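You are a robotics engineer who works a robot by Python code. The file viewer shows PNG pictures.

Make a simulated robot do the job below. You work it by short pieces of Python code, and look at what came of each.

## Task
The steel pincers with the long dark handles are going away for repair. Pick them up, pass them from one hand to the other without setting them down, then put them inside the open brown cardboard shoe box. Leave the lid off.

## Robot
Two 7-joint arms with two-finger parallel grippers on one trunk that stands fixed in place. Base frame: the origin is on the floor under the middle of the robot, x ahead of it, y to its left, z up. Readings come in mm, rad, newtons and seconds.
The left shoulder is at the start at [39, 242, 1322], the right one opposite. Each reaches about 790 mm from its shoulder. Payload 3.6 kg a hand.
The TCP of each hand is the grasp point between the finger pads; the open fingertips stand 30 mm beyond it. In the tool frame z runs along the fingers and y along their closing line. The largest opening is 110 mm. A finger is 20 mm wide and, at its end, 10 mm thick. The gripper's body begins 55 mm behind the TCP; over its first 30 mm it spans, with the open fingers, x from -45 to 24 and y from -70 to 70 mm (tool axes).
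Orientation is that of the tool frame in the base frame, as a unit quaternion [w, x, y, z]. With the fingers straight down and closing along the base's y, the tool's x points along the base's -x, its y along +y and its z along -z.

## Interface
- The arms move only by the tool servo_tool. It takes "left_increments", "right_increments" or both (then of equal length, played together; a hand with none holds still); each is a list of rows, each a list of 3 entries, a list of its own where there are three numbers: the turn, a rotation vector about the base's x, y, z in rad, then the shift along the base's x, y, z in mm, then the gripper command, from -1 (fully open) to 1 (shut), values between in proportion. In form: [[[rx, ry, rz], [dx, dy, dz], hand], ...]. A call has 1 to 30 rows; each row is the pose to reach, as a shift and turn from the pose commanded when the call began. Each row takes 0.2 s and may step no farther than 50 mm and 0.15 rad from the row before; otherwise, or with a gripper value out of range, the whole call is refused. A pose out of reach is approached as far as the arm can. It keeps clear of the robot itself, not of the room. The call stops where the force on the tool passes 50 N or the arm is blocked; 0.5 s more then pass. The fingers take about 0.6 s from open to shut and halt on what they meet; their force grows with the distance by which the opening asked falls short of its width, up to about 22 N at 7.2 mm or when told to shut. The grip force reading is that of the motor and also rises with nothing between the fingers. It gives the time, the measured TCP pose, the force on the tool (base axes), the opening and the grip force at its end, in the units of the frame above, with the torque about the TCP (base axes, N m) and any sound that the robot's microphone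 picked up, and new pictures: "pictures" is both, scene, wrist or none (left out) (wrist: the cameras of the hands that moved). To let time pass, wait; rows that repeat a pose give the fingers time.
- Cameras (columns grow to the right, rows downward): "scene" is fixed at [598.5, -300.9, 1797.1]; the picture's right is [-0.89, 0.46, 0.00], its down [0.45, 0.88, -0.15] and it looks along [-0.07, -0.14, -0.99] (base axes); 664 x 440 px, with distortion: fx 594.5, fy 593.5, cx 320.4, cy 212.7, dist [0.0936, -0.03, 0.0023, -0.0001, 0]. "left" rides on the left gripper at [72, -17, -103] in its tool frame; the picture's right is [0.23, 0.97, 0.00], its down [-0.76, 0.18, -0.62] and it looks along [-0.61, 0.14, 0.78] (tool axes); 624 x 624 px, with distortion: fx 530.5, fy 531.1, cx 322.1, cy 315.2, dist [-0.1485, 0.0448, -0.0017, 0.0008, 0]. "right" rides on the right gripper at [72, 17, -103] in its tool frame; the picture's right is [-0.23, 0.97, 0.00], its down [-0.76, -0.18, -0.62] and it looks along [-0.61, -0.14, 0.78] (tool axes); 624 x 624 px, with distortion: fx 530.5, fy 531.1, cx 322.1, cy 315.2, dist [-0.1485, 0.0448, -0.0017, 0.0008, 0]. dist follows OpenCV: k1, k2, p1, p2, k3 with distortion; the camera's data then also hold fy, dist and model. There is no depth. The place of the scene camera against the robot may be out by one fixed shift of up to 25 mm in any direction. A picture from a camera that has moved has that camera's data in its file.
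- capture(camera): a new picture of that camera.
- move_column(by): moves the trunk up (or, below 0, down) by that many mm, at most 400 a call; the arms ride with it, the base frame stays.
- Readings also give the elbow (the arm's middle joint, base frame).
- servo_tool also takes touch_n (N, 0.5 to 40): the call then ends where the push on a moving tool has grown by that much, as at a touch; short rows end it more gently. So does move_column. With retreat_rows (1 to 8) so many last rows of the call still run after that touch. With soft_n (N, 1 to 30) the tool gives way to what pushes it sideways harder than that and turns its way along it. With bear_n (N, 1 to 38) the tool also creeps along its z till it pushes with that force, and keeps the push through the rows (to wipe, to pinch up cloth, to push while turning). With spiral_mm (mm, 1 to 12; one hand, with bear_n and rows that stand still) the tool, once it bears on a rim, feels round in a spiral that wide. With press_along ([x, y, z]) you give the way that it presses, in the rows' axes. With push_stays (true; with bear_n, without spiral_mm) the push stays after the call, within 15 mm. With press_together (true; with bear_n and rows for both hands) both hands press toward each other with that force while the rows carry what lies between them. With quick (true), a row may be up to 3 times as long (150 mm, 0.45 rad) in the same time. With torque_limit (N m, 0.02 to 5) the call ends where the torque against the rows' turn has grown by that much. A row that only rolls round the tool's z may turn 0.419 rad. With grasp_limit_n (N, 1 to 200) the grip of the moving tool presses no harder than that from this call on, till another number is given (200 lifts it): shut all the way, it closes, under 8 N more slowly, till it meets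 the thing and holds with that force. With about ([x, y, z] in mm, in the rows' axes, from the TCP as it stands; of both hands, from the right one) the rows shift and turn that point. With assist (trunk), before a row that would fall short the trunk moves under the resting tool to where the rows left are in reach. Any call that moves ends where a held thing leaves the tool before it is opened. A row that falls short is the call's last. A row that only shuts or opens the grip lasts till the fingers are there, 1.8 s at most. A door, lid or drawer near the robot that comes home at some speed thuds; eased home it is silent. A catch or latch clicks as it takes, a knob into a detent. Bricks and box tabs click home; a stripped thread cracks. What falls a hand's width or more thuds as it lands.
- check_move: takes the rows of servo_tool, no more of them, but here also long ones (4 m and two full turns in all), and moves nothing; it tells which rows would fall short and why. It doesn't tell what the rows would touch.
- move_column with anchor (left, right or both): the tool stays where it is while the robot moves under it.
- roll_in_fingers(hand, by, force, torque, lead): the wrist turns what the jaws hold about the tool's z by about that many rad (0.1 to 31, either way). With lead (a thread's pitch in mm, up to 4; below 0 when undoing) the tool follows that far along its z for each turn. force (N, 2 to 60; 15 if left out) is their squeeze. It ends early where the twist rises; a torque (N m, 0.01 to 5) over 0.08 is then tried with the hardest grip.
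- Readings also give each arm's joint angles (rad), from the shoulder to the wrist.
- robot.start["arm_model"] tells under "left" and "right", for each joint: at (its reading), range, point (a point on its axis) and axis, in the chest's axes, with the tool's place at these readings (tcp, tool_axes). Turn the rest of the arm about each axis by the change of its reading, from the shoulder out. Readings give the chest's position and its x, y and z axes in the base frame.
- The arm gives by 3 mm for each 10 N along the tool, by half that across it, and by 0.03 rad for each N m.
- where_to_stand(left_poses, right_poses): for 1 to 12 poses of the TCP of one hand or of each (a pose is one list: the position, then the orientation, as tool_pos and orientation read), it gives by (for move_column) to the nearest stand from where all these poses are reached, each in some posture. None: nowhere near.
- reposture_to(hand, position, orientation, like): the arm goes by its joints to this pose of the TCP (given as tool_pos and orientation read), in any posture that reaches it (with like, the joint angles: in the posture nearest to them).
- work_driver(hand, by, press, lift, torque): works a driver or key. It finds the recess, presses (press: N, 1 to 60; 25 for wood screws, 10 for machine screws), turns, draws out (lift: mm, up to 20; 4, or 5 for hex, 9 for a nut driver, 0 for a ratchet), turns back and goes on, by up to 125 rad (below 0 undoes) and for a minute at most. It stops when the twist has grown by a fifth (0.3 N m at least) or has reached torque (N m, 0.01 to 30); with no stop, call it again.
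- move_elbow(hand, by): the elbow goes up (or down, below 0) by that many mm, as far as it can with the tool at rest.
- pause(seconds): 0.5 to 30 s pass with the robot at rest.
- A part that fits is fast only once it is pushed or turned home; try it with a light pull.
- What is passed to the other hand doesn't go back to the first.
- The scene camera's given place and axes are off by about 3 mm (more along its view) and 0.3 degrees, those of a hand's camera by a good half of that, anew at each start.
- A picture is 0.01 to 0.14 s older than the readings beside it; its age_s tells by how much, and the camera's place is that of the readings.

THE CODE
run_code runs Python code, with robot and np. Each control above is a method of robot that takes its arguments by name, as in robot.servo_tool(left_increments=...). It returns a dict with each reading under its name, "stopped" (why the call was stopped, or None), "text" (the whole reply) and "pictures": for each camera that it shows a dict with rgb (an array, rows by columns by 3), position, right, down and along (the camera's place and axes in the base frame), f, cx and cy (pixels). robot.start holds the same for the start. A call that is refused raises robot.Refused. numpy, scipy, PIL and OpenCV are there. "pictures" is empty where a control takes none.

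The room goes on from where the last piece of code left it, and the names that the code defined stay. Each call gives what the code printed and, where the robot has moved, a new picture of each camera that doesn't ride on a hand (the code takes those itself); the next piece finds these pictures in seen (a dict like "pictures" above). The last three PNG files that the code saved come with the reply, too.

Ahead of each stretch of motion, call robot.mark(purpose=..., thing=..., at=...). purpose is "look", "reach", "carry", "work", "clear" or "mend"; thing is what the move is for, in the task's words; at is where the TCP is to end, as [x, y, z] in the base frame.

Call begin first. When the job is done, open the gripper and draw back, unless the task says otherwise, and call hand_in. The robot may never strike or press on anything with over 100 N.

Request:
begin()

```text
The code runs in /workdir/runs/start0.
time_s: 0.0
left_tool_pos: [282.4, -29.2, 1054.7]
left_orientation: [0.0, 0.0, 1.0, 0.0]
left_force: [0.2, -0.2, -0.3]
left_wrist_torque: [0.01, 0.0, -0.01]
left_width: 110.4
left_finger_force: 0.0
left_joint angles: [1.307, 0.133, -1.56, 2.004, 1.965, -2.059, 2.548]
left_elbow: [336.3, 256.4, 1222.3]
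right_tool_pos: [237.0, -336.2, 1016.1]
right_orientation: [-0.001, -0.001, 1.0, 0.0]
right_force: [-0.7, -0.3, 0.5]
right_wrist_torque: [-0.01, 0.0, -0.02]
right_width: 109.9
right_finger_force: 0.0
right_joint angles: [0.244, 1.531, -0.707, 2.492, 1.578, -1.55, 1.456]
right_elbow: [67.7, -553.9, 1296.0]
trunk travel left (down, up): [-436.0, 327.0]
chest position: [19.7, 0.5, 1322.0]
chest axes: [[0.9986, 0.0, -0.0538], [0.0, 1.0, 0.0002], [0.0538, -0.0002, 0.9986]]
at 0 s; pictures: scene
```

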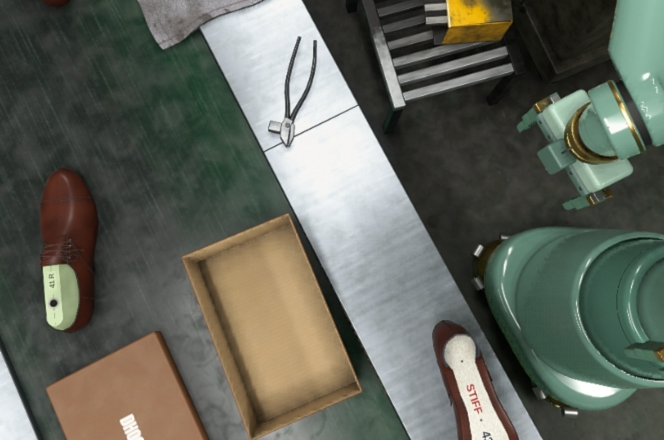

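```python
import numpy as np, cv2
from PIL import Image
print(robot.start.keys())
print(robot.start['text'])
print(robot.start['arm_model'])
pics={}
for c in ['scene','left','right']:
    r=robot.capture(camera=c)
    p=r['pictures'][c]
    pics[c]=p
    print(c,{k:v for k,v in p.items() if k!='rgb'})
    im=Image.fromarray(p['rgb'])
    if c=='scene': im=im.resize((im.width*2,im.height*2),Image.LANCZOS)
    im.save(c+'.png')
```

```text
dict_keys(['stopped', 'text', 'time_s', 'left_tool_pos', 'left_orientation', 'left_force', 'left_wrist_torque', 'left_width', 'left_finger_force', 'left_joint angles', 'left_elbow', 'right_tool_pos', 'right_orientation', 'right_force', 'right_wrist_torque', 'right_width', 'right_finger_force', 'right_joint angles', 'right_elbow', 'trunk travel left (down, up)', 'chest position', 'chest axes', 'pictures', 'arm_model'])
time_s: 0.0
left_tool_pos: [282.4, -29.2, 1054.7]
left_orientation: [0.0, 0.0, 1.0, 0.0]
left_force: [0.2, -0.2, -0.3]
left_wrist_torque: [0.01, 0.0, -0.01]
left_width: 110.4
left_finger_force: 0.0
left_joint angles: [1.307, 0.133, -1.56, 2.004, 1.965, -2.059, 2.548]
left_elbow: [336.3, 256.4, 1222.3]
right_tool_pos: [237.0, -336.2, 1016.1]
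right_orientation: [-0.001, -0.001, 1.0, 0.0]
right_force: [-0.7, -0.3, 0.5]
right_wrist_torque: [-0.01, 0.0, -0.02]
right_width: 109.9
right_finger_force: 0.0
right_joint angles: [0.244, 1.531, -0.707, 2.492, 1.578, -1.55, 1.456]
right_elbow: [67.7, -553.9, 1296.0]
trunk travel left (down, up): [-436.0, 327.0]
chest position: [19.7, 0.5, 1322.0]
chest axes: [[0.9986, 0.0, -0.0538], [0.0, 1.0, 0.0002], [0.0538, -0.0002, 0.9986]]
{'left': {'at': [1.30673, 0.13317, -1.55945, 2.00434, 1.96524, -2.05966, 2.54836], 'range': [[-1.15192, 2.96706], [-0.40143, 2.56563], [-2.56563, 2.56563], [0.03491, 2.51327], [-2.86234, 2.86234], [-2.86234, 2.86234], [-3.00197, 3.00197]], 'point': [[19.6, 173.9, 0.2], [19.6, 242.0, 0.2], [109.1, 254.4, -24.0], [321.9, 254.5, -81.1], [322.8, 157.8, -80.2], [267.4, -29.2, -63.1], [270.3, -29.3, -118.0]], 'axis': [[0.0, -1.0, 0.0002], [0.2606, 0.0002, 0.9654], [-0.9569, -0.1327, 0.2584], [-0.2592, -0.0114, -0.9658], [0.2829, 0.9552, -0.0872], [-0.5105, 0.718, 0.4731], [-0.0538, 0.0003, 0.9986]], 'slides': [False, False, False, False, False, False, False], 'tcp': [277.6, -29.3, -252.8], 'tool_axes': [[-0.9986, -0.0002, -0.0538], [-0.0002, 1.0, -0.0003], [0.0538, -0.0003, -0.9986]]}, 'right': {'at': [0.24365, 1.5303, -0.70633, 2.4932, 1.57848, -1.55038, 1.45595], 'range': [[-1.15192, 2.96706], [-0.40143, 2.56563], [-2.56563, 2.56563], [0.03491, 2.51327], [-2.86234, 2.86234], [-2.86234, 2.86234], [-3.00197, 3.00197]], 'point': [[19.6, -173.4, 0.3], [19.6, -241.5, 0.3], [20.5, -335.0, -3.4], [48.7, -552.4, -24.9], [118.8, -494.6, -57.9], [223.1, -335.5, -104.5], [226.0, -335.6, -159.4]], 'axis': [[0.0, -1.0, 0.0002], [-0.9704, 0.0, -0.2415], [0.0098, -0.9992, -0.0391], [0.4463, -0.0306, 0.8943], [0.5326, 0.8122, -0.238], [0.8861, -0.098, -0.453], [0.0538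, -0.0011, -0.9986]], 'slides': [False, False, False, False, False, False, False], 'tcp': [233.3, -335.7, -294.2], 'tool_axes': [[-0.9986, -0.002, -0.0538], [-0.0019, 1.0, -0.0012], [0.0538, -0.0011, -0.9986]]}}
scene {'position': array([ 598.5, -300.9, 1797.1]), 'right': array([-0.8891,  0.4577,  0.    ]), 'down': array([ 0.4522,  0.8784, -0.1545]), 'along': array([-0.0707, -0.1373, -0.988 ]), 'f': 594.5, 'cx': 320.4, 'cy': 212.7, 'fy': 593.5, 'dist': array([ 0.0936, -0.03  ,  0.0023, -0.0001,  0.    ]), 'model': 'radial', 'age_s': 0.085}
left {'position': array([ 211.3,  -47. , 1158.4]), 'right': array([-2.280e-01,  9.737e-01,  5.000e-04]), 'down': array([0.7617, 0.178 , 0.623 ]), 'along': array([ 0.6065,  0.1425, -0.7822]), 'f': 530.5, 'cx': 322.1, 'cy': 315.2, 'fy': 531.1, 'dist': array([-0.1485,  0.0448, -0.0017,  0.0008,  0.    ]), 'model': 'radial', 'age_s': 0.044}
right {'position': array([ 164.9, -320.9, 1119.6]), 'right': array([ 0.2232,  0.9748, -0.0019]), 'down': array([ 0.763 , -0.1735,  0.6226]), 'along': array([ 0.6066, -0.1404, -0.7825]), 'f': 530.5, 'cx': 322.1, 'cy': 315.2, 'fy': 531.1, 'dist': array([-0.1485,  0.0448, -0.0017,  0.0008,  0.    ]), 'model': 'radial', 'age_s': 0.027}
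at 0 s; pictures: scene.png, left.png, right.png
```

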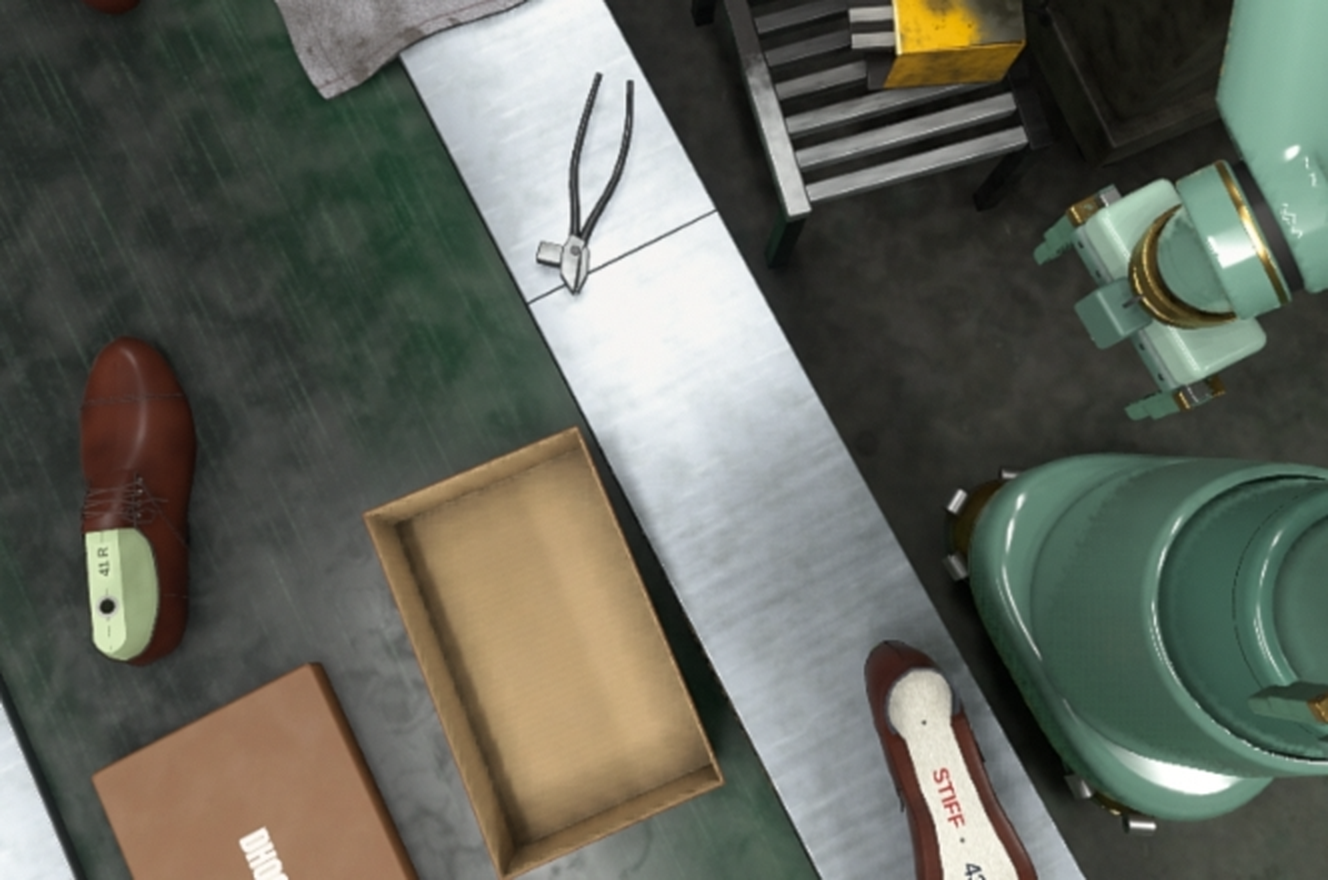

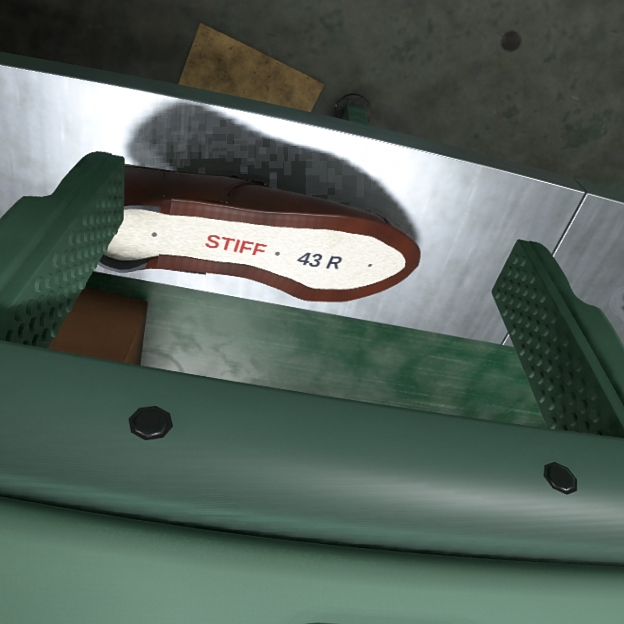

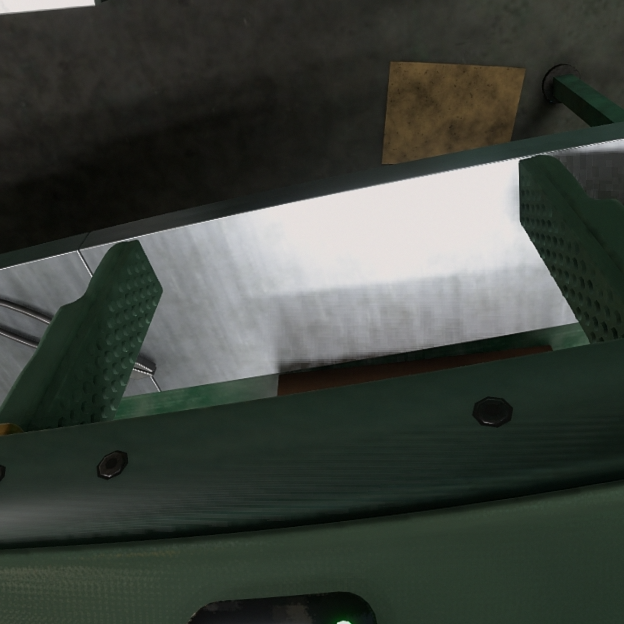

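```python
from scipy.spatial.transform import Rotation as R
def Kd(p): return np.array([[p['f'],0,p['cx']],[0,p['fy'],p['cy']],[0,0,1.]]), np.array(p['dist'],float)
def ray(p,u,v):
    K,d=Kd(p)
    x,y=cv2.undistortPointsIter(np.array([[[u,v]]],float),K,d,None,None,(3,100,1e-9))[0,0]
    r=x*p['right']+y*p['down']+p['along']
    return np.array(p['position'],float), r/np.linalg.norm(r)
def onz(p,u,v,z):
    o,r=ray(p,u,v); return o+r*(z-o[2])/r[2]
def proj(p,X):
    K,d=Kd(p); X=np.atleast_2d(X)-p['position']
    c=np.stack([X@p['right'],X@p['down'],X@p['along']],1)
    return cv2.projectPoints(c,np.zeros(3),np.zeros(3),K,d)[0][:,0]
def tri(*obs):
    A=np.zeros((3,3));b=np.zeros(3);rs=[]
    for p,u,v in obs:
        o,r=ray(p,u,v);M=np.eye(3)-np.outer(r,r);A+=M;b+=M@o;rs.append((o,M))
    X=np.linalg.solve(A,b)
    return X,[round(float(np.linalg.norm(M@(X-o))),1) for o,M in rs]
def crop(p,box,s,name):
    im=Image.fromarray(p['rgb']).crop(box); im=im.resize((im.width*s,im.height*s),Image.BICUBIC); im.save(name)
np.set_printoptions(precision=1,suppress=True)
S,L,Rr=pics['scene'],pics['left'],pics['right']
print(tri((S,358.5,105.5),(Rr,79,250)))
print(tri((S,264,151),(Rr,160,391)))
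print(tri((S,288,146),(Rr,156,371)))
print(tri((L,199,24),(Rr,524,69)))
print(tri((S,461.5,361),(L,154,235)))
print(tri((S,481,420),(L,277,254)))
crop(S,(240,20,370,170),7,'a.png')
crop(Rr,(0,220,220,440),4,'b.png')
crop(S,(160,190,400,440),4,'c.png')
```

```text
(array([ 360.7, -603.7,  702.1]), [1.0, 1.0])
(array([ 560.9, -608.1,  697.2]), [0.5, 0.5])
(array([ 517.4, -591.2,  710.8]), [1.8, 1.8])
(array([ 328.8, -150.3,  565.5]), [1.5, 1.5])
(array([ 436. , -123.6,  810.2]), [2.7, 2.7])
(array([449.7, -26.5, 782.2]), [3.6, 3.6])
at 0 s; pictures: a.png, b.png, c.png
```

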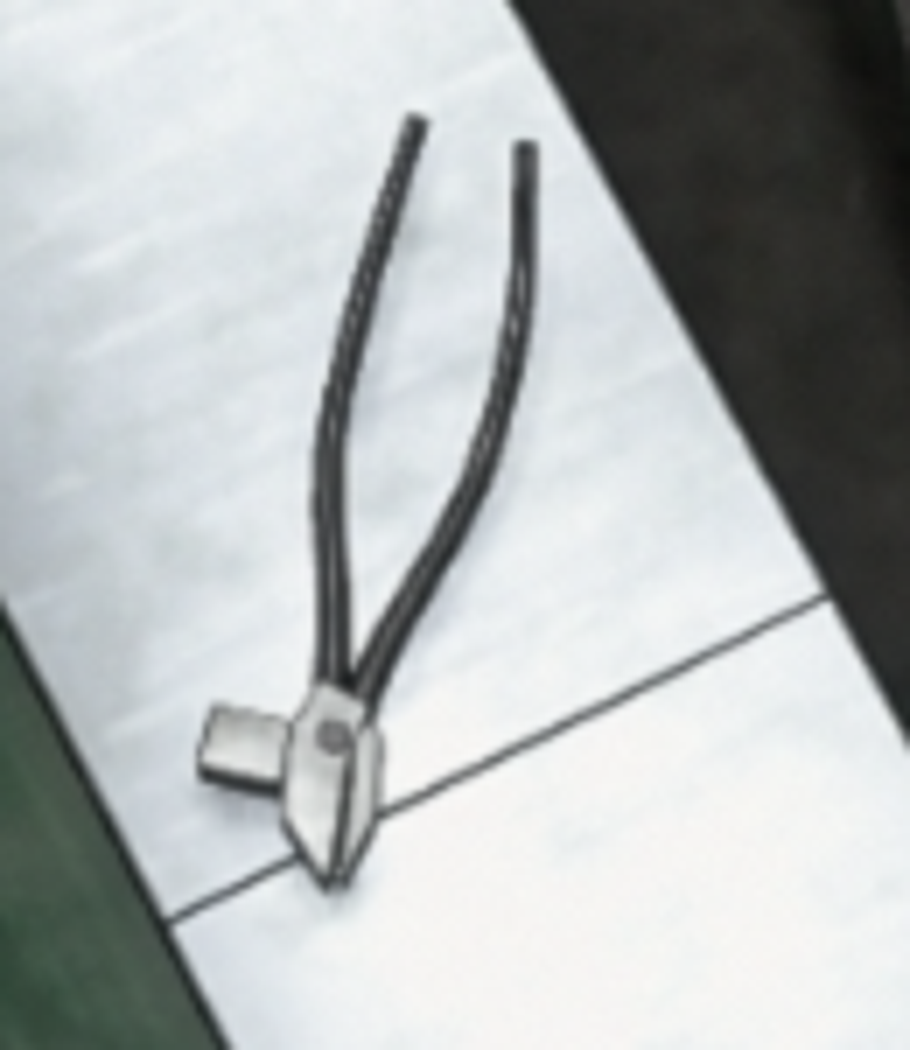

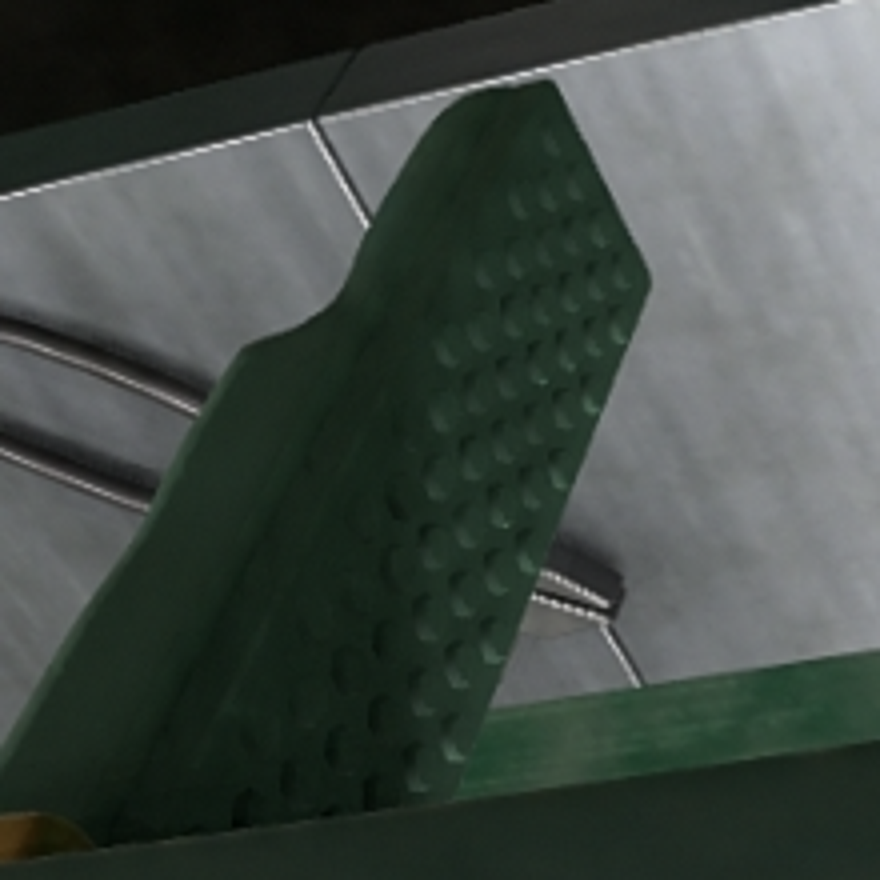

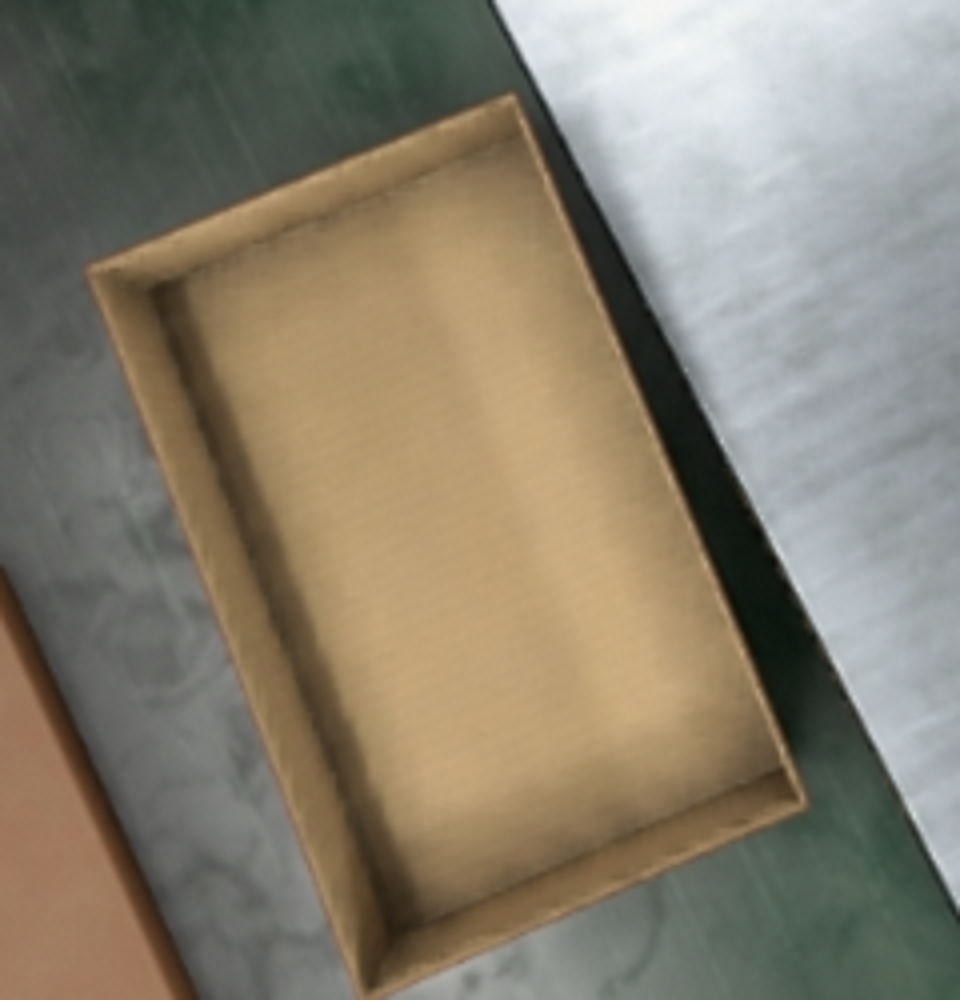

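```python
def cp(u,v,box,s): return (box[0]+(u+.5)/s-.5, box[1]+(v+.5)/s-.5)
b=(240,20)
P={'tip':(335,888),'pivot':(333,737),'neck':(347,690),'hA':(417,118),'hB':(526,143),'mA':(328,480),'mB':(490,460),'ham1':(200,772),'ham2':(213,705)}
for k,(u,v) in P.items(): print(k,onz(S,*cp(u,v,b,7),708))
b=(160,190)
for z in (790,810,830):
    print(z,[onz(S,*cp(u,v,b,4),z) for u,v in [(87,271),(515,94),(807,803),(364,1000)]])
print([onz(S,*cp(u,v,b,4),700) for u,v in [(152,291),(521,139),(783,768),(390,940)]])
# gripper in the scene
for h in ['right','left']:
    t=np.array(robot.start[h+'_tool_pos'])
    print(h,proj(S,[t+[0,55,-30],t+[0,-55,-30],t+[0,65,-30],t+[0,-65,-30]]))
crop(S,(490,60,664,230),5,'a.png')
crop(S,(580,310,664,400),8,'b.png')
crop(L,(0,230,250,400),4,'c.png')
```

```text
tip [ 517.8 -593.4  708. ]
pivot [ 499.3 -631.2  708. ]
neck [ 490.  -641.2  708. ]
hA [ 399.  -778.1  708. ]
hB [ 375.5 -757.9  708. ]
mA [ 467.8 -696.6  708. ]
mB [ 425.9 -681.4  708. ]
ham1 [ 535.7 -638.8  708. ]
ham2 [ 524.2 -654.   708. ]
790 [array([ 769.6, -480.3,  790. ]), array([ 575.6, -465.3,  790. ]), array([ 601. , -150.7,  790. ]), array([ 793.1, -165.9,  790. ])]
810 [array([ 766.2, -476.8,  810. ]), array([ 576. , -462.1,  810. ]), array([ 601. , -153.7,  810. ]), array([ 789.2, -168.6,  810. ])]
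830 [array([ 762.8, -473.2,  830. ]), array([ 576.5, -458.8,  830. ]), array([ 600.9, -156.7,  830. ]), array([ 785.4, -171.3,  830. ])]
[array([ 762.5, -474.4,  700. ]), array([ 580.6, -459.8,  700. ]), array([ 603.8, -155.1,  700. ]), array([ 789.8, -170.6,  700. ])]
right [[562.1 197.7]
 [521.  128.9]
 [566.  204.1]
 [517.4 122.7]]
left [[679.3 432.5]
 [627.4 347.5]
 [684.2 440.5]
 [622.9 340.1]]
at 0 s; pictures: a.png, b.png, c.png
```

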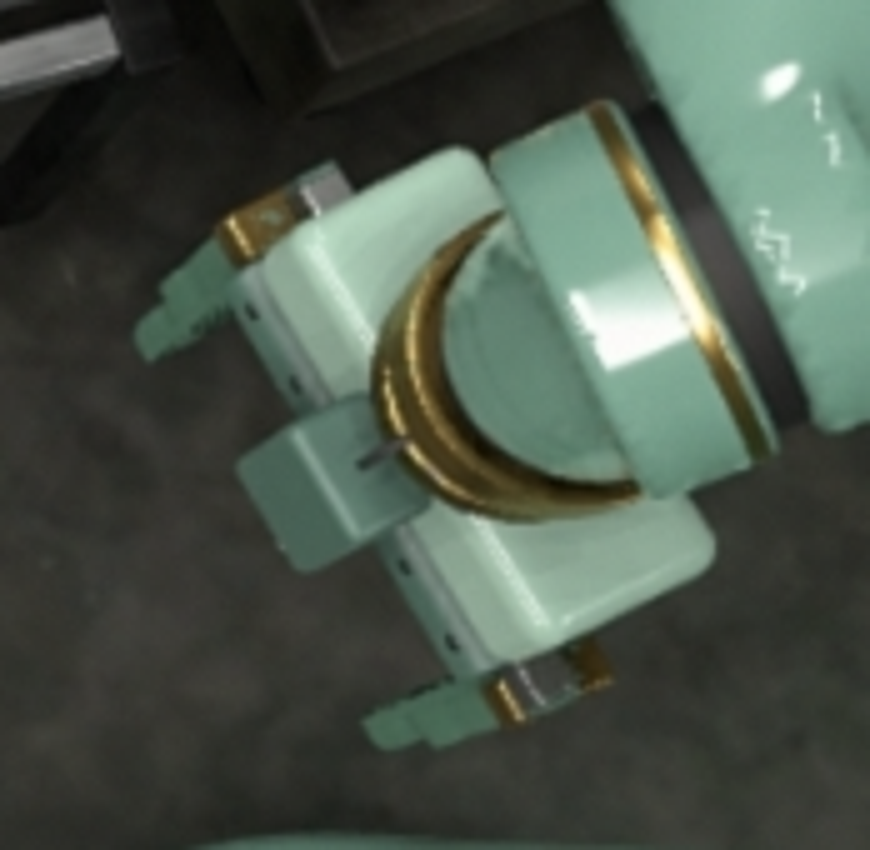

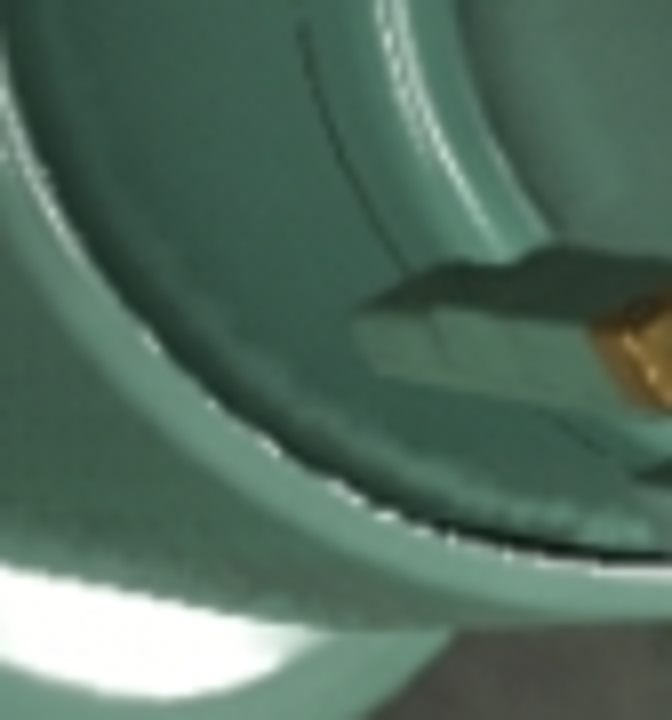

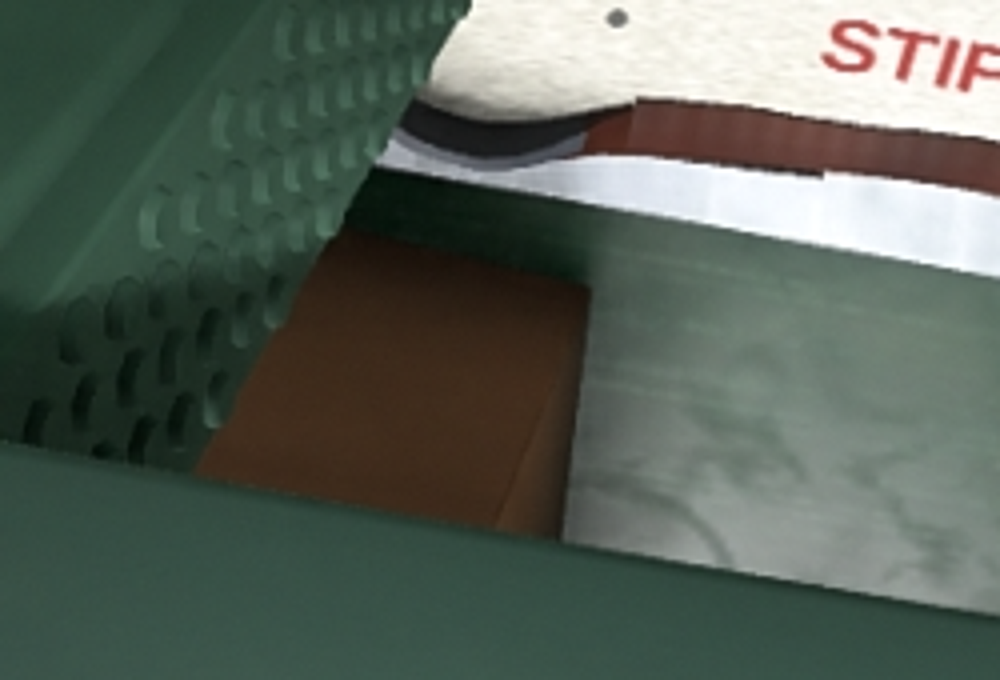

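```python
def quat(M):
    q=R.from_matrix(M).as_quat(); return [float(q[3]),float(q[0]),float(q[1]),float(q[2])]
def mat(q): return R.from_quat([q[1],q[2],q[3],q[0]]).as_matrix()
def frame(z,x):
    z=np.array(z,float);z/=np.linalg.norm(z);x=np.array(x,float);x-=z*(x@z);x/=np.linalg.norm(x)
    return np.stack([x,np.cross(z,x),z],1)
def pose(p,M): return [float(a) for a in p]+quat(M)
r=robot.where_to_stand(right_poses=[pose([470,-665,732],frame([0,0,-1],[-.58,-.81,0]))]);print(r)
r=robot.where_to_stand(right_poses=[pose([470,-665,732],frame([0,0,-1],[.58,.81,0]))]);print(r)
for p in ([685,-315,735],[685,-270,735],[675,-240,735],[670,-220,735]):
  for t in (0,15,30):
    for xs in (1,-1):
        z=[0,-np.sin(np.radians(t)),-np.cos(np.radians(t))]
        r=robot.where_to_stand(left_poses=[pose(p,frame(z,[.08*xs,xs,0]))]);print(p,t,xs,r['text'])
```

```text
{'stopped': None, 'text': 'by: -400.0', 'by': -400.0, 'pictures': {}}
{'stopped': None, 'text': 'by: -400.0', 'by': -400.0, 'pictures': {}}
[685, -315, 735] 0 1 by: None
[685, -315, 735] 0 -1 by: None
[685, -315, 735] 15 1 by: None
[685, -315, 735] 15 -1 by: None
[685, -315, 735] 30 1 by: None
[685, -315, 735] 30 -1 by: None
[685, -270, 735] 0 1 by: None
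[685, -270, 735] 0 -1 by: None
[685, -270, 735] 15 1 by: None
[685, -270, 735] 15 -1 by: None
[685, -270, 735] 30 1 by: None
[685, -270, 735] 30 -1 by: None
[675, -240, 735] 0 1 by: None
[675, -240, 735] 0 -1 by: None
[675, -240, 735] 15 1 by: None
[675, -240, 735] 15 -1 by: None
[675, -240, 735] 30 1 by: None
[675, -240, 735] 30 -1 by: None
[670, -220, 735] 0 1 by: None
[670, -220, 735] 0 -1 by: None
[670, -220, 735] 15 1 by: None
[670, -220, 735] 15 -1 by: None
[670, -220, 735] 30 1 by: None
[670, -220, 735] 30 -1 by: None
at 0 s; pictures: scene
```

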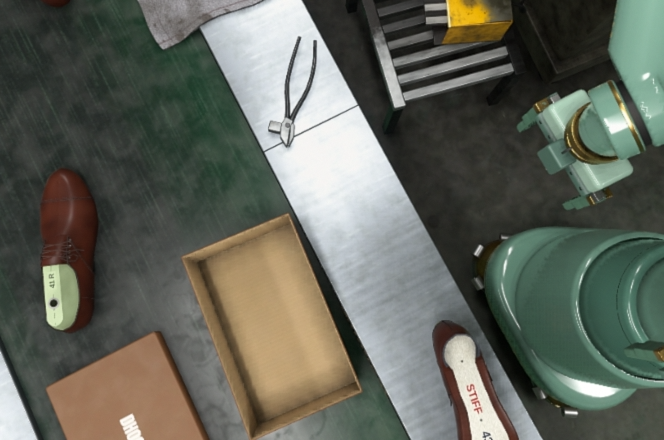

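```python
import time
t0=time.time()
def leanframe(az,t,spin):
    # tool z leans by t deg from straight down towards azimuth az; spin = heading of tool x before leaning
    M=frame([0,0,-1],[np.cos(np.radians(spin)),np.sin(np.radians(spin)),0])
    d=np.array([np.cos(np.radians(az)),np.sin(np.radians(az)),0])
    ax=np.cross([0,0,-1],d)
    return R.from_rotvec(ax*np.radians(t)).as_matrix()@M
for p in ([600,-100,735],[600,-200,735],[650,-200,735],[650,-200,800],[650,-200,850],[650,-250,735],[690,-250,800],[690,-310,850]):
    out=[]
    for t in (0,20,35,50,70):
        r=robot.where_to_stand(left_poses=[pose(p,leanframe(-36,t,150))]);out.append((t,r['by']))
    print(p,out,round(time.time()-t0,1))
```

```text
[600, -100, 735] [(0, -400.0), (20, -400.0), (35, -300.0), (50, -300.0), (70, -300.0)] 0.9
[600, -200, 735] [(0, None), (20, -400.0), (35, -400.0), (50, -400.0), (70, -400.0)] 1.8
[650, -200, 735] [(0, None), (20, None), (35, -400.0), (50, -400.0), (70, -400.0)] 2.7
[650, -200, 800] [(0, None), (20, None), (35, -400.0), (50, -400.0), (70, -400.0)] 3.6
[650, -200, 850] [(0, None), (20, None), (35, -400.0), (50, -400.0), (70, -400.0)] 4.5
[650, -250, 735] [(0, None), (20, None), (35, None), (50, -400.0), (70, -400.0)] 5.4
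[690, -250, 800] [(0, None), (20, None), (35, None), (50, -400.0), (70, -400.0)] 6.2
[690, -310, 850] [(0, None), (20, None), (35, None), (50, None), (70, None)] 7.1
at 0 s; pictures: scene
```

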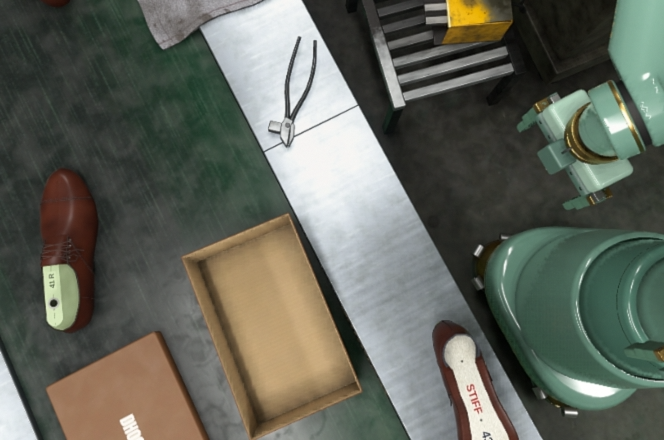

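```python
from scipy.optimize import least_squares
AM=robot.start['arm_model']
def fk(h,q,chest=None):
    m=AM[h];Rm=np.eye(3);t=np.zeros(3);pts=[]
    for i in range(7):
        p=np.array(m['point'][i]);a=np.array(m['axis'][i]);a=a/np.linalg.norm(a)
        pts.append(Rm@p+t)
        Ri=R.from_rotvec(a*(q[i]-m['at'][i])).as_matrix()
        t=t+Rm@(p-Ri@p);Rm=Rm@Ri
    P=Rm@np.array(m['tcp'])+t;M=Rm@np.array(m['tool_axes']).T;pts=np.array(pts)
    if chest is not None:
        c,A=chest;P=A@P+c;M=A@M;pts=pts@A.T+c
    return P,M,pts
def chest_of(r): return np.array(r['chest position']),np.array(r['chest axes']).T
ch0=chest_of(robot.start)
for h in ('left','right'):
    P,M,pts=fk(h,robot.start[h+'_joint angles'],ch0);print(P,M,pts)
for e in (0.035,0.1,0.2,0.3,0.4,0.5,0.7,1):
    q=list(AM['left']['at']);q[3]=e
    P,M,pts=fk('left',q);print(e,np.linalg.norm(pts[5]-pts[1]))
# the small block on the tool's -x side of the right hand
t=np.array(robot.start['right_tool_pos'])
for z in (60,80,100,120,140):
    print(z,[onz(S,*cp(u,v,(490,60),5),t[2]+z)-t for u,v in [(237,465),(305,572),(303,420),(355,525),(460,150),(715,555),(290,240),(530,630)]])
```

```text
[ 283.3  -28.8 1054.5] [[-1. -0. -0.]
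 [-0.  1.  0.]
 [ 0.  0. -1.]] [[  39.3  174.4 1321.2]
 [  39.3  242.5 1321.2]
 [ 127.4  254.9 1292.2]
 [ 336.8  255.  1223.8]
 [ 337.8  158.3 1224.6]
 [ 283.3  -28.8 1244.5]
 [ 283.3  -28.8 1189.5]]
[ 237.  -335.7 1015.5] [[-1. -0.  0.]
 [-0.  1. -0.]
 [-0. -0. -1.]] [[  39.3 -172.9 1321.2]
 [  39.3 -241.  1321.2]
 [  40.  -334.5 1317.5]
 [  67.  -551.9 1294.6]
 [ 135.2 -494.2 1257.8]
 [ 237.  -335.3 1205.4]
 [ 237.  -335.5 1150.5]]
0.035 600.8297242832446
0.1 602.0692295336247
0.2 602.736202265364
0.3 601.8990074039219
0.4 599.5597473742373
0.5 595.7242969909523
0.7 583.6070941019677
1 554.5713861179041
60 [array([38.1, -9.7, 60. ]), array([37.3, 21.2, 60. ]), array([ 18.2, -12.2,  60. ]), array([20.6, 16.5, 60. ]), array([-50.4, -54.5,  60. ]), array([-50.9,  62.1,  60. ]), array([ -2.2, -53.6,  60. ]), array([-2.7, 58.1, 60. ])]
80 [array([47.1, -8.4, 80. ]), array([46.2, 21.6, 80. ]), array([ 27.7, -10.9,  80. ]), array([30.1, 17. , 80. ]), array([-39. , -52.1,  80. ]), array([-39.5,  61.3,  80. ]), array([  7.8, -51.2,  80. ]), array([ 7.4, 57.5, 80. ])]
100 [array([ 56. ,  -7.2, 100. ]), array([ 55.2,  21.9, 100. ]), array([ 37.3,  -9.6, 100. ]), array([ 39.6,  17.5, 100. ]), array([-27.6, -49.6, 100. ]), array([-28. ,  60.6, 100. ]), array([ 17.9, -48.7, 100. ]), array([ 17.5,  56.8, 100. ])]
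120 [array([ 65. ,  -5.9, 120. ]), array([ 64.2,  22.3, 120. ]), array([ 46.8,  -8.3, 120. ]), array([ 49.,  18., 120.]), array([-16.2, -47.1, 120. ]), array([-16.6,  59.9, 120. ]), array([ 28. , -46.2, 120. ]), array([ 27.6,  56.2, 120. ])]
140 [array([ 74. ,  -4.7, 140. ]), array([ 73.2,  22.7, 140. ]), array([ 56.3,  -7. , 140. ]), array([ 58.5,  18.6, 140. ]), array([ -4.7, -44.6, 140. ]), array([ -5.2,  59.1, 140. ]), array([ 38.1, -43.8, 140. ]), array([ 37.7,  55.6, 140. ])]
at 0 s; pictures: none, as the robot has not moved
```

```python
state={'r':robot.start}
def cur(h):
    r=state['r'];return np.array(r[h+'_tool_pos'],float),mat(r[h+'_orientation'])
def gcmd(w): return float(np.clip(1-2*w/110,-1,1))
def ease(n):
    s=np.arange(1,n+1)/n
    return 0.5*s+0.5*(0.5-0.5*np.cos(np.pi*s))
def rows_to(h,P,M,n,g0,g1,start=None):
    p0,M0=start or cur(h)
    rv=R.from_matrix(M@M0.T).as_rotvec();dp=np.array(P)-p0
    return [[(rv*s).tolist(),(dp*s).tolist(),float(g0+(g1-g0)*s)] for s in ease(n)]
def show(r):
    if 'left_tool_pos' in r or 'right_tool_pos' in r:
        state['r']={**state['r'],**r}
    print(r['text'])
def azv(a): return np.array([np.cos(np.radians(a)),np.sin(np.radians(a)),0])
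def ik(h,P,M,q0,chest,w=3.):
    rg=np.array(AM[h]['range'])
    def f(q):
        p,m,_=fk(h,q,chest)
        return np.r_[p-P,200*R.from_matrix(m@M.T).as_rotvec(),w*0.1*(q-q0)]
    s=least_squares(f,np.clip(q0,rg[:,0]+1e-3,rg[:,1]-1e-3),bounds=(rg[:,0],rg[:,1]))
    return s.x,np.linalg.norm(s.fun[:6])
dAz=-129.3
MR=leanframe(dAz+180,20,dAz)
ML=leanframe(-70,25,125)
PR=np.array([385,-612,1015.]);PL=np.array([435,-10,1075.])
rr=rows_to('right',PR,MR,10,-1,gcmd(70));rl=rows_to('left',PL,ML,10,-1,gcmd(80))
print(robot.check_move(left_increments=rl,right_increments=rr)['text'])
np.set_printoptions(precision=2,suppress=True)
th=0.35
ch1=(np.array([120,0.5,890.]),R.from_rotvec([0,th,0]).as_matrix())
for h,P,M in (('right',PR,MR),('left',PL,ML)):
    q,e=ik(h,P,M,np.array(robot.start[h+'_joint angles']),ch0);print(h,q,e,fk(h,q,ch0)[2][3])
    q,e=ik(h,P-[0,0,135],M,q,ch1);print(h,q,e,fk(h,q,ch1)[2][3])
```

```text
every row is in reach
right [ 0.22  1.2  -0.05  1.15  2.05 -1.72 -0.76] 0.0022338212888123807 [  86.46 -531.65 1214.24]
right [-1.15  1.43  2.1   1.42  2.86 -2.6   0.02] 8.341094563812355 [ 120.14 -553.44  897.12]
left [ 1.12  0.37 -1.2   1.82  1.61 -1.67  0.85] 0.001556333142518806 [ 307.53  329.98 1184.99]
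left [ 2.23  0.35 -1.12  1.91  2.49 -1.93  1.35] 0.0009570449537290838 [422.11 326.11 986.95]
at 0 s; pictures: scene
```

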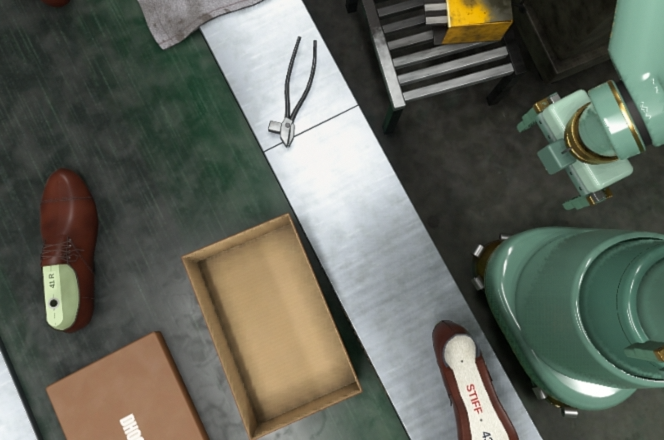

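```python
def ikc(h,P,M,q0,chest,wl=0.0):
    rg=np.array(AM[h]['range']);mid=rg.mean(1);half=(rg[:,1]-rg[:,0])/2
    def f(q):
        p,m,_=fk(h,q,chest)
        return np.r_[p-P,200*R.from_matrix(m@M.T).as_rotvec(),1.0*(q-q0),wl*((q-mid)/half)**5]
    s=least_squares(f,np.clip(q0,rg[:,0]+1e-3,rg[:,1]-1e-3),bounds=(rg[:,0],rg[:,1]))
    return s.x,np.linalg.norm(s.fun[:6])
def path(h,A,B,q,chA,chB,n=8,wl=0.6,pr=True):
    for s in np.arange(1,n+1)/n:
        P=A[0]+(B[0]-A[0])*s;M=R.from_rotvec(R.from_matrix(B[1]@A[1].T).as_rotvec()*s).as_matrix()@A[1]
        ch=(chA[0]+(chB[0]-chA[0])*s,R.from_rotvec(R.from_matrix(chB[1]@chA[1].T).as_rotvec()*s).as_matrix()@chA[1])
        q,e=ikc(h,P,M,q,ch,wl)
        if pr and (s==1 or e>1 or pr==2): print(h,round(s,2),q,round(e,1),fk(h,q,ch)[2][3].round())
    return q
for th in (0.1,0.35):
    ch1=(np.array([120,0.5,890.]),R.from_rotvec([0,th,0]).as_matrix())
    q=path('right',cur('right'),(PR,MR),np.array(robot.start['right_joint angles']),ch0,ch0)
    q=path('right',(PR,MR),(PR-[0,0,135],MR),q,ch0,ch1,pr=2)
    q=path('right',(PR-[0,0,135],MR),(np.array([459.5,-671,735]),MR),q,ch1,ch1)
for z in (735,850,880,950):
    print(z,robot.where_to_stand(right_poses=[pose([459.5,-671,735],MR),pose([385,-612,z],MR)])['text'])
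```

```text
right 1.0 [ 0.55  1.41 -0.74  1.15  2.29 -1.41 -0.92] 0.0 [  91. -546. 1272.]
right 0.12 [ 0.54  1.53 -0.73  1.25  2.37 -1.42 -0.89] 0.0 [  86. -552. 1248.]
right 0.25 [ 0.55  1.63 -0.74  1.33  2.45 -1.44 -0.86] 0.0 [  83. -554. 1223.]
right 0.38 [ 0.6   1.73 -0.76  1.39  2.52 -1.49 -0.83] 0.0 [  81. -552. 1194.]
right 0.5 [ 0.65  1.8  -0.76  1.42  2.58 -1.57 -0.79] 0.0 [  79. -549. 1159.]
right 0.62 [ 0.71  1.85 -0.74  1.44  2.64 -1.67 -0.74] 0.0 [  79. -546. 1118.]
right 0.75 [ 0.76  1.89 -0.69  1.44  2.71 -1.79 -0.66] 0.0 [  81. -543. 1074.]
right 0.88 [ 0.79  1.93 -0.62  1.43  2.78 -1.93 -0.58] 0.0 [  86. -539. 1029.]
right 1.0 [ 0.82  1.93 -0.53  1.39  2.86 -2.11 -0.45] 0.0 [  95. -538.  977.]
right 1.0 [ 0.94  1.49 -0.63  0.99  2.43 -2.03 -0.7 ] 0.0 [ 188. -550.  877.]
right 1.0 [ 0.55  1.41 -0.74  1.15  2.29 -1.41 -0.92] 0.0 [  91. -546. 1272.]
right 0.12 [ 0.56  1.53 -0.72  1.25  2.37 -1.42 -0.88] 0.0 [  86. -552. 1247.]
right 0.25 [ 0.59  1.64 -0.72  1.33  2.45 -1.44 -0.86] 0.0 [  83. -553. 1223.]
right 0.38 [ 0.65  1.73 -0.72  1.39  2.53 -1.48 -0.84] 0.0 [  81. -552. 1195.]
right 0.5 [ 0.73  1.81 -0.72  1.42  2.6  -1.55 -0.81] 0.0 [  80. -549. 1161.]
right 0.62 [ 0.81  1.87 -0.7   1.44  2.66 -1.65 -0.75] 0.0 [  80. -545. 1122.]
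right 0.75 [ 0.89  1.91 -0.66  1.44  2.73 -1.78 -0.68] 0.0 [  82. -541. 1078.]
right 0.88 [ 0.95  1.95 -0.59  1.42  2.8  -1.91 -0.6 ] 0.0 [  86. -537. 1033.]
right 1.0 [ 1.11  1.89 -0.5   1.38  2.86 -2.2  -0.38] 0.0 [  99. -542.  962.]
right 1.0 [ 1.2   1.48 -0.61  0.98  2.43 -2.07 -0.68] 0.0 [ 189. -550.  871.]
735 by: -400.0
850 by: -400.0
880 by: -400.0
950 by: -400.0
at 0 s; pictures: scene
```

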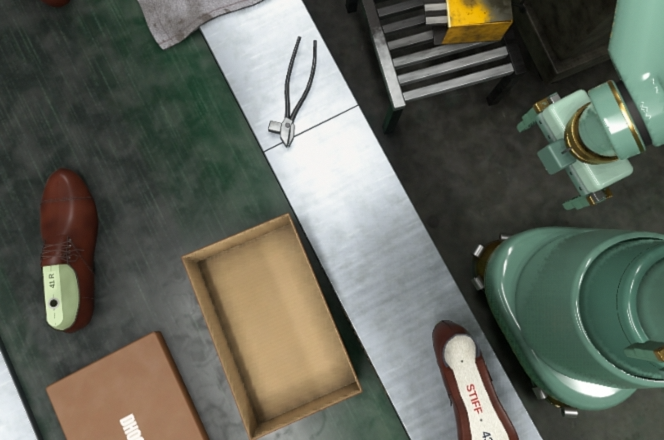

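```python
ch1=(np.array([120,0.5,890.]),R.from_rotvec([0,0.3,0]).as_matrix())
qg=np.array([1.15,1.48,-0.61,0.98,2.43,-2.07,-0.68]);G=(np.array([459.5,-671,735]),MR)
for az in (-90,-75):
  for z in (860,920):
    for lean in (0,15):
      for roll in (0,25):
        M=R.from_rotvec(azv(az)*np.radians(roll)).as_matrix()@leanframe(az+180,lean,az)
        print(az,z,lean,roll,M[:,2],end=' ')
        q=path('right',G,(np.array([490,-270,z]),M),qg,ch1,ch1,n=6)
```

```text
-90 860 0 0 [ 0.  0. -1.] right 1.0 [ 2.16  0.98 -1.38  1.93  2.84 -2.46  0.4 ] 0.0 [ 326. -485.  946.]
-90 860 0 25 [ 0.42  0.   -0.91] right 1.0 [ 1.86  1.08 -0.98  2.26  2.4  -2.34  0.41] 0.0 [ 307. -505.  899.]
-90 860 15 0 [ 0.    0.26 -0.97] right 1.0 [ 1.89  1.06 -1.06  1.92  2.81 -2.34  0.27] 0.0 [ 314. -500.  903.]
-90 860 15 25 [ 0.41  0.26 -0.88] right 1.0 [ 1.63  1.19 -0.74  2.23  2.32 -2.02  0.06] 0.0 [ 275. -523.  873.]
-90 920 0 0 [ 0.  0. -1.] right 1.0 [ 2.86  0.86 -2.14  1.83  2.86 -2.03 -0.08] 5.8 [ 274. -461. 1062.]
-90 920 0 25 [ 0.42  0.   -0.91] right 1.0 [ 2.11  1.04 -1.08  2.13  2.6  -2.44  0.45] 0.0 [ 311. -496.  941.]
-90 920 15 0 [ 0.    0.26 -0.97] right 1.0 [ 2.61  1.04 -1.81  1.82  2.86 -2.03 -0.05] 8.9 [ 278. -496. 1002.]
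-90 920 15 25 [ 0.41  0.26 -0.88] right 1.0 [ 1.86  1.11 -0.79  2.1   2.54 -2.22  0.19] 0.0 [ 296. -511.  903.]
-75 860 0 0 [ 0.  0. -1.] right 1.0 [ 2.15  0.98 -1.37  1.93  2.85 -2.47  0.15] 0.0 [ 327. -484.  945.]
-75 860 0 25 [ 0.41  0.11 -0.91] right 1.0 [ 1.75  1.12 -0.86  2.24  2.38 -2.24  0.04] 0.0 [ 297. -512.  885.]
-75 860 15 0 [-0.07  0.25 -0.97] right 1.0 [ 2.02  1.06 -1.24  1.87  2.86 -2.31 -0.04] 0.0 [ 313. -499.  921.]
-75 860 15 25 [ 0.33  0.36 -0.88] right 1.0 [ 1.59  1.2  -0.71  2.15  2.41 -1.98 -0.27] 0.0 [ 272. -524.  869.]
-75 920 0 0 [ 0.  0. -1.] right 1.0 [ 2.86  0.86 -2.14  1.83  2.86 -2.03 -0.34] 5.8 [ 274. -461. 1062.]
-75 920 0 25 [ 0.41  0.11 -0.91] right 1.0 [ 2.    1.06 -0.95  2.11  2.59 -2.37  0.12] 0.0 [ 308. -502.  924.]
-75 920 15 0 [-0.07  0.25 -0.97] right 0.83 [ 2.76  1.17 -2.07  1.8   2.86 -2.04 -0.36] 6.6 [ 241. -519.  988.]
right 1.0 [ 2.61  1.03 -1.82  1.82  2.86 -2.03 -0.31] 20.5 [ 281. -494. 1003.]
-75 920 15 25 [ 0.33  0.36 -0.88] right 1.0 [ 1.81  1.11 -0.76  2.03  2.61 -2.19 -0.12] 0.0 [ 296. -512.  897.]
at 0 s; pictures: none, as the robot has not moved
```

```python
az=-72
MLh=R.from_rotvec(azv(az)*np.radians(22)).as_matrix()@leanframe(az,38,az+180)
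p0,M0=cur('left')
ML=R.from_rotvec(R.from_matrix(MLh@M0.T).as_rotvec()*0.8).as_matrix()@M0
PR=np.array([395,-630,1015.]);PL=np.array([450,-40,1110.])
rr=rows_to('right',PR,MR,10,-1,gcmd(70));rl=rows_to('left',PL,ML,10,-1,gcmd(80))
c=robot.check_move(left_increments=rl,right_increments=rr)['text'];print(c)
q=path('left',cur('left'),(PL,ML),np.array(robot.start['left_joint angles']),ch0,ch0)
q=path('left',(PL,ML),(PL-[0,0,165],ML),q,ch0,ch1)
if c.startswith('every row'):
    robot.mark(purpose='reach',thing='steel pincers',at=[459,-671,735])
    show(robot.servo_tool(left_increments=rl,right_increments=rr))
    show(robot.move_column(by=-165))
    R1=robot.capture(camera='right')['pictures']['right'];Image.fromarray(R1['rgb']).save('a.png')
    L1=robot.capture(camera='left')['pictures']['left'];Image.fromarray(L1['rgb']).save('b.png')
```

```text
every row is in reach
left 1.0 [ 1.26  0.31 -1.36  1.92  1.28 -1.63  0.94] 0.0 [ 327.  311. 1217.]
left 1.0 [ 2.23  0.25 -1.16  1.98  2.18 -1.97  1.34] 0.0 [ 424.  294. 1004.]
Traceback (most recent call last):
  File "code10", line 13, in <module>
    show(robot.servo_tool(left_increments=rl,right_increments=rr))
         ~~~~~~~~~~~~~~~~^^^^^^^^^^^^^^^^^^^^^^^^^^^^^^^^^^^^^^^^
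Refused: row 5 steps farther than a row can; nothing moved
at 0 s; pictures: scene
```

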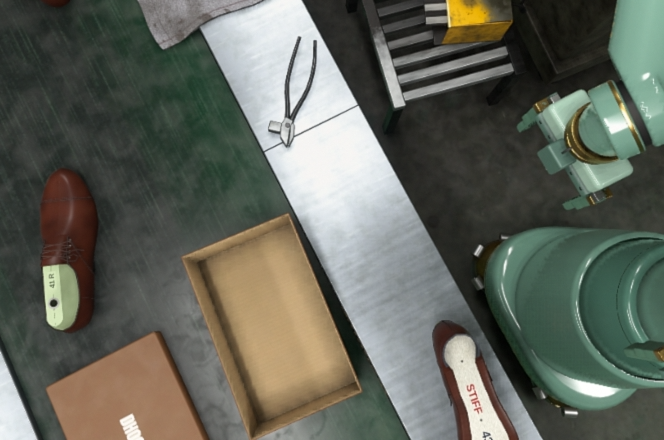

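```python
rr=rows_to('right',PR,MR,12,-1,gcmd(70));rl=rows_to('left',PL,ML,12,-1,gcmd(80))
robot.mark(purpose='reach',thing='steel pincers',at=[459,-671,735])
r=robot.servo_tool(left_increments=rl,right_increments=rr);show(r)
if r['stopped'] is None:
    show(robot.move_column(by=-165))
R1=robot.capture(camera='right')['pictures']['right'];Image.fromarray(R1['rgb']).save('a.png')
L1=robot.capture(camera='left')['pictures']['left'];Image.fromarray(L1['rgb']).save('b.png')
```

```text
time_s: 3.4
left_tool_pos: [450.4, -39.7, 1110.4]
left_orientation: [0.305, 0.493, 0.814, -0.035]
left_force: [0.7, -0.9, 0.8]
left_wrist_torque: [0.0, -0.01, 0.01]
left_width: 80.0
left_finger_force: 0.1
left_joint angles: [1.138, 0.286, -1.236, 1.925, 1.264, -1.744, 0.897]
left_elbow: [314.9, 306.1, 1186.6]
right_tool_pos: [395.7, -628.1, 1016.1]
right_orientation: [0.156, -0.422, 0.89, 0.075]
right_force: [-0.1, 0.0, 0.7]
right_wrist_torque: [-0.03, 0.02, 0.02]
right_width: 69.8
right_finger_force: 0.1
right_joint angles: [0.585, 1.319, -0.634, 1.007, 2.238, -1.55, -0.922]
right_elbow: [107.9, -539.7, 1253.9]
left joints allow a turn about the tool's z of: [4.014, -2.443]
right joints allow a turn about the tool's z of: [4.014, -2.094]
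trunk travel left (down, up): [-436.0, 327.0]
chest position: [19.8, 0.4, 1321.6]
chest axes: [[0.9985, 0.0, -0.054], [0.0, 1.0, 0.0003], [0.054, -0.0003, 0.9985]]
time_s: 6.0
left_tool_pos: [451.1, -41.1, 946.1]
left_orientation: [0.302, 0.494, 0.814, -0.037]
left_force: [-0.2, -0.9, -0.6]
left_wrist_torque: [0.0, -0.02, 0.02]
left_width: 80.0
left_finger_force: 0.1
left_joint angles: [1.295, 0.302, -1.319, 2.065, 1.292, -1.812, 1.079]
left_elbow: [363.7, 310.8, 1028.9]
right_tool_pos: [395.6, -629.3, 850.3]
right_orientation: [0.156, -0.423, 0.89, 0.074]
right_force: [-0.1, -0.5, -0.3]
right_wrist_torque: [-0.01, -0.01, 0.0]
right_width: 69.8
right_finger_force: 0.1
right_joint angles: [0.183, 1.478, -0.314, 1.182, 2.354, -1.382, -1.002]
right_elbow: [108.8, -551.4, 1118.2]
trunk travel left (down, up): [-271.0, 492.0]
chest position: [62.7, -1.0, 1158.7]
chest axes: [[0.9848, 0.0, -0.1735], [0.0, 1.0, 0.0003], [0.1735, -0.0003, 0.9848]]
at 6 s; pictures: scene, a.png, b.png
```

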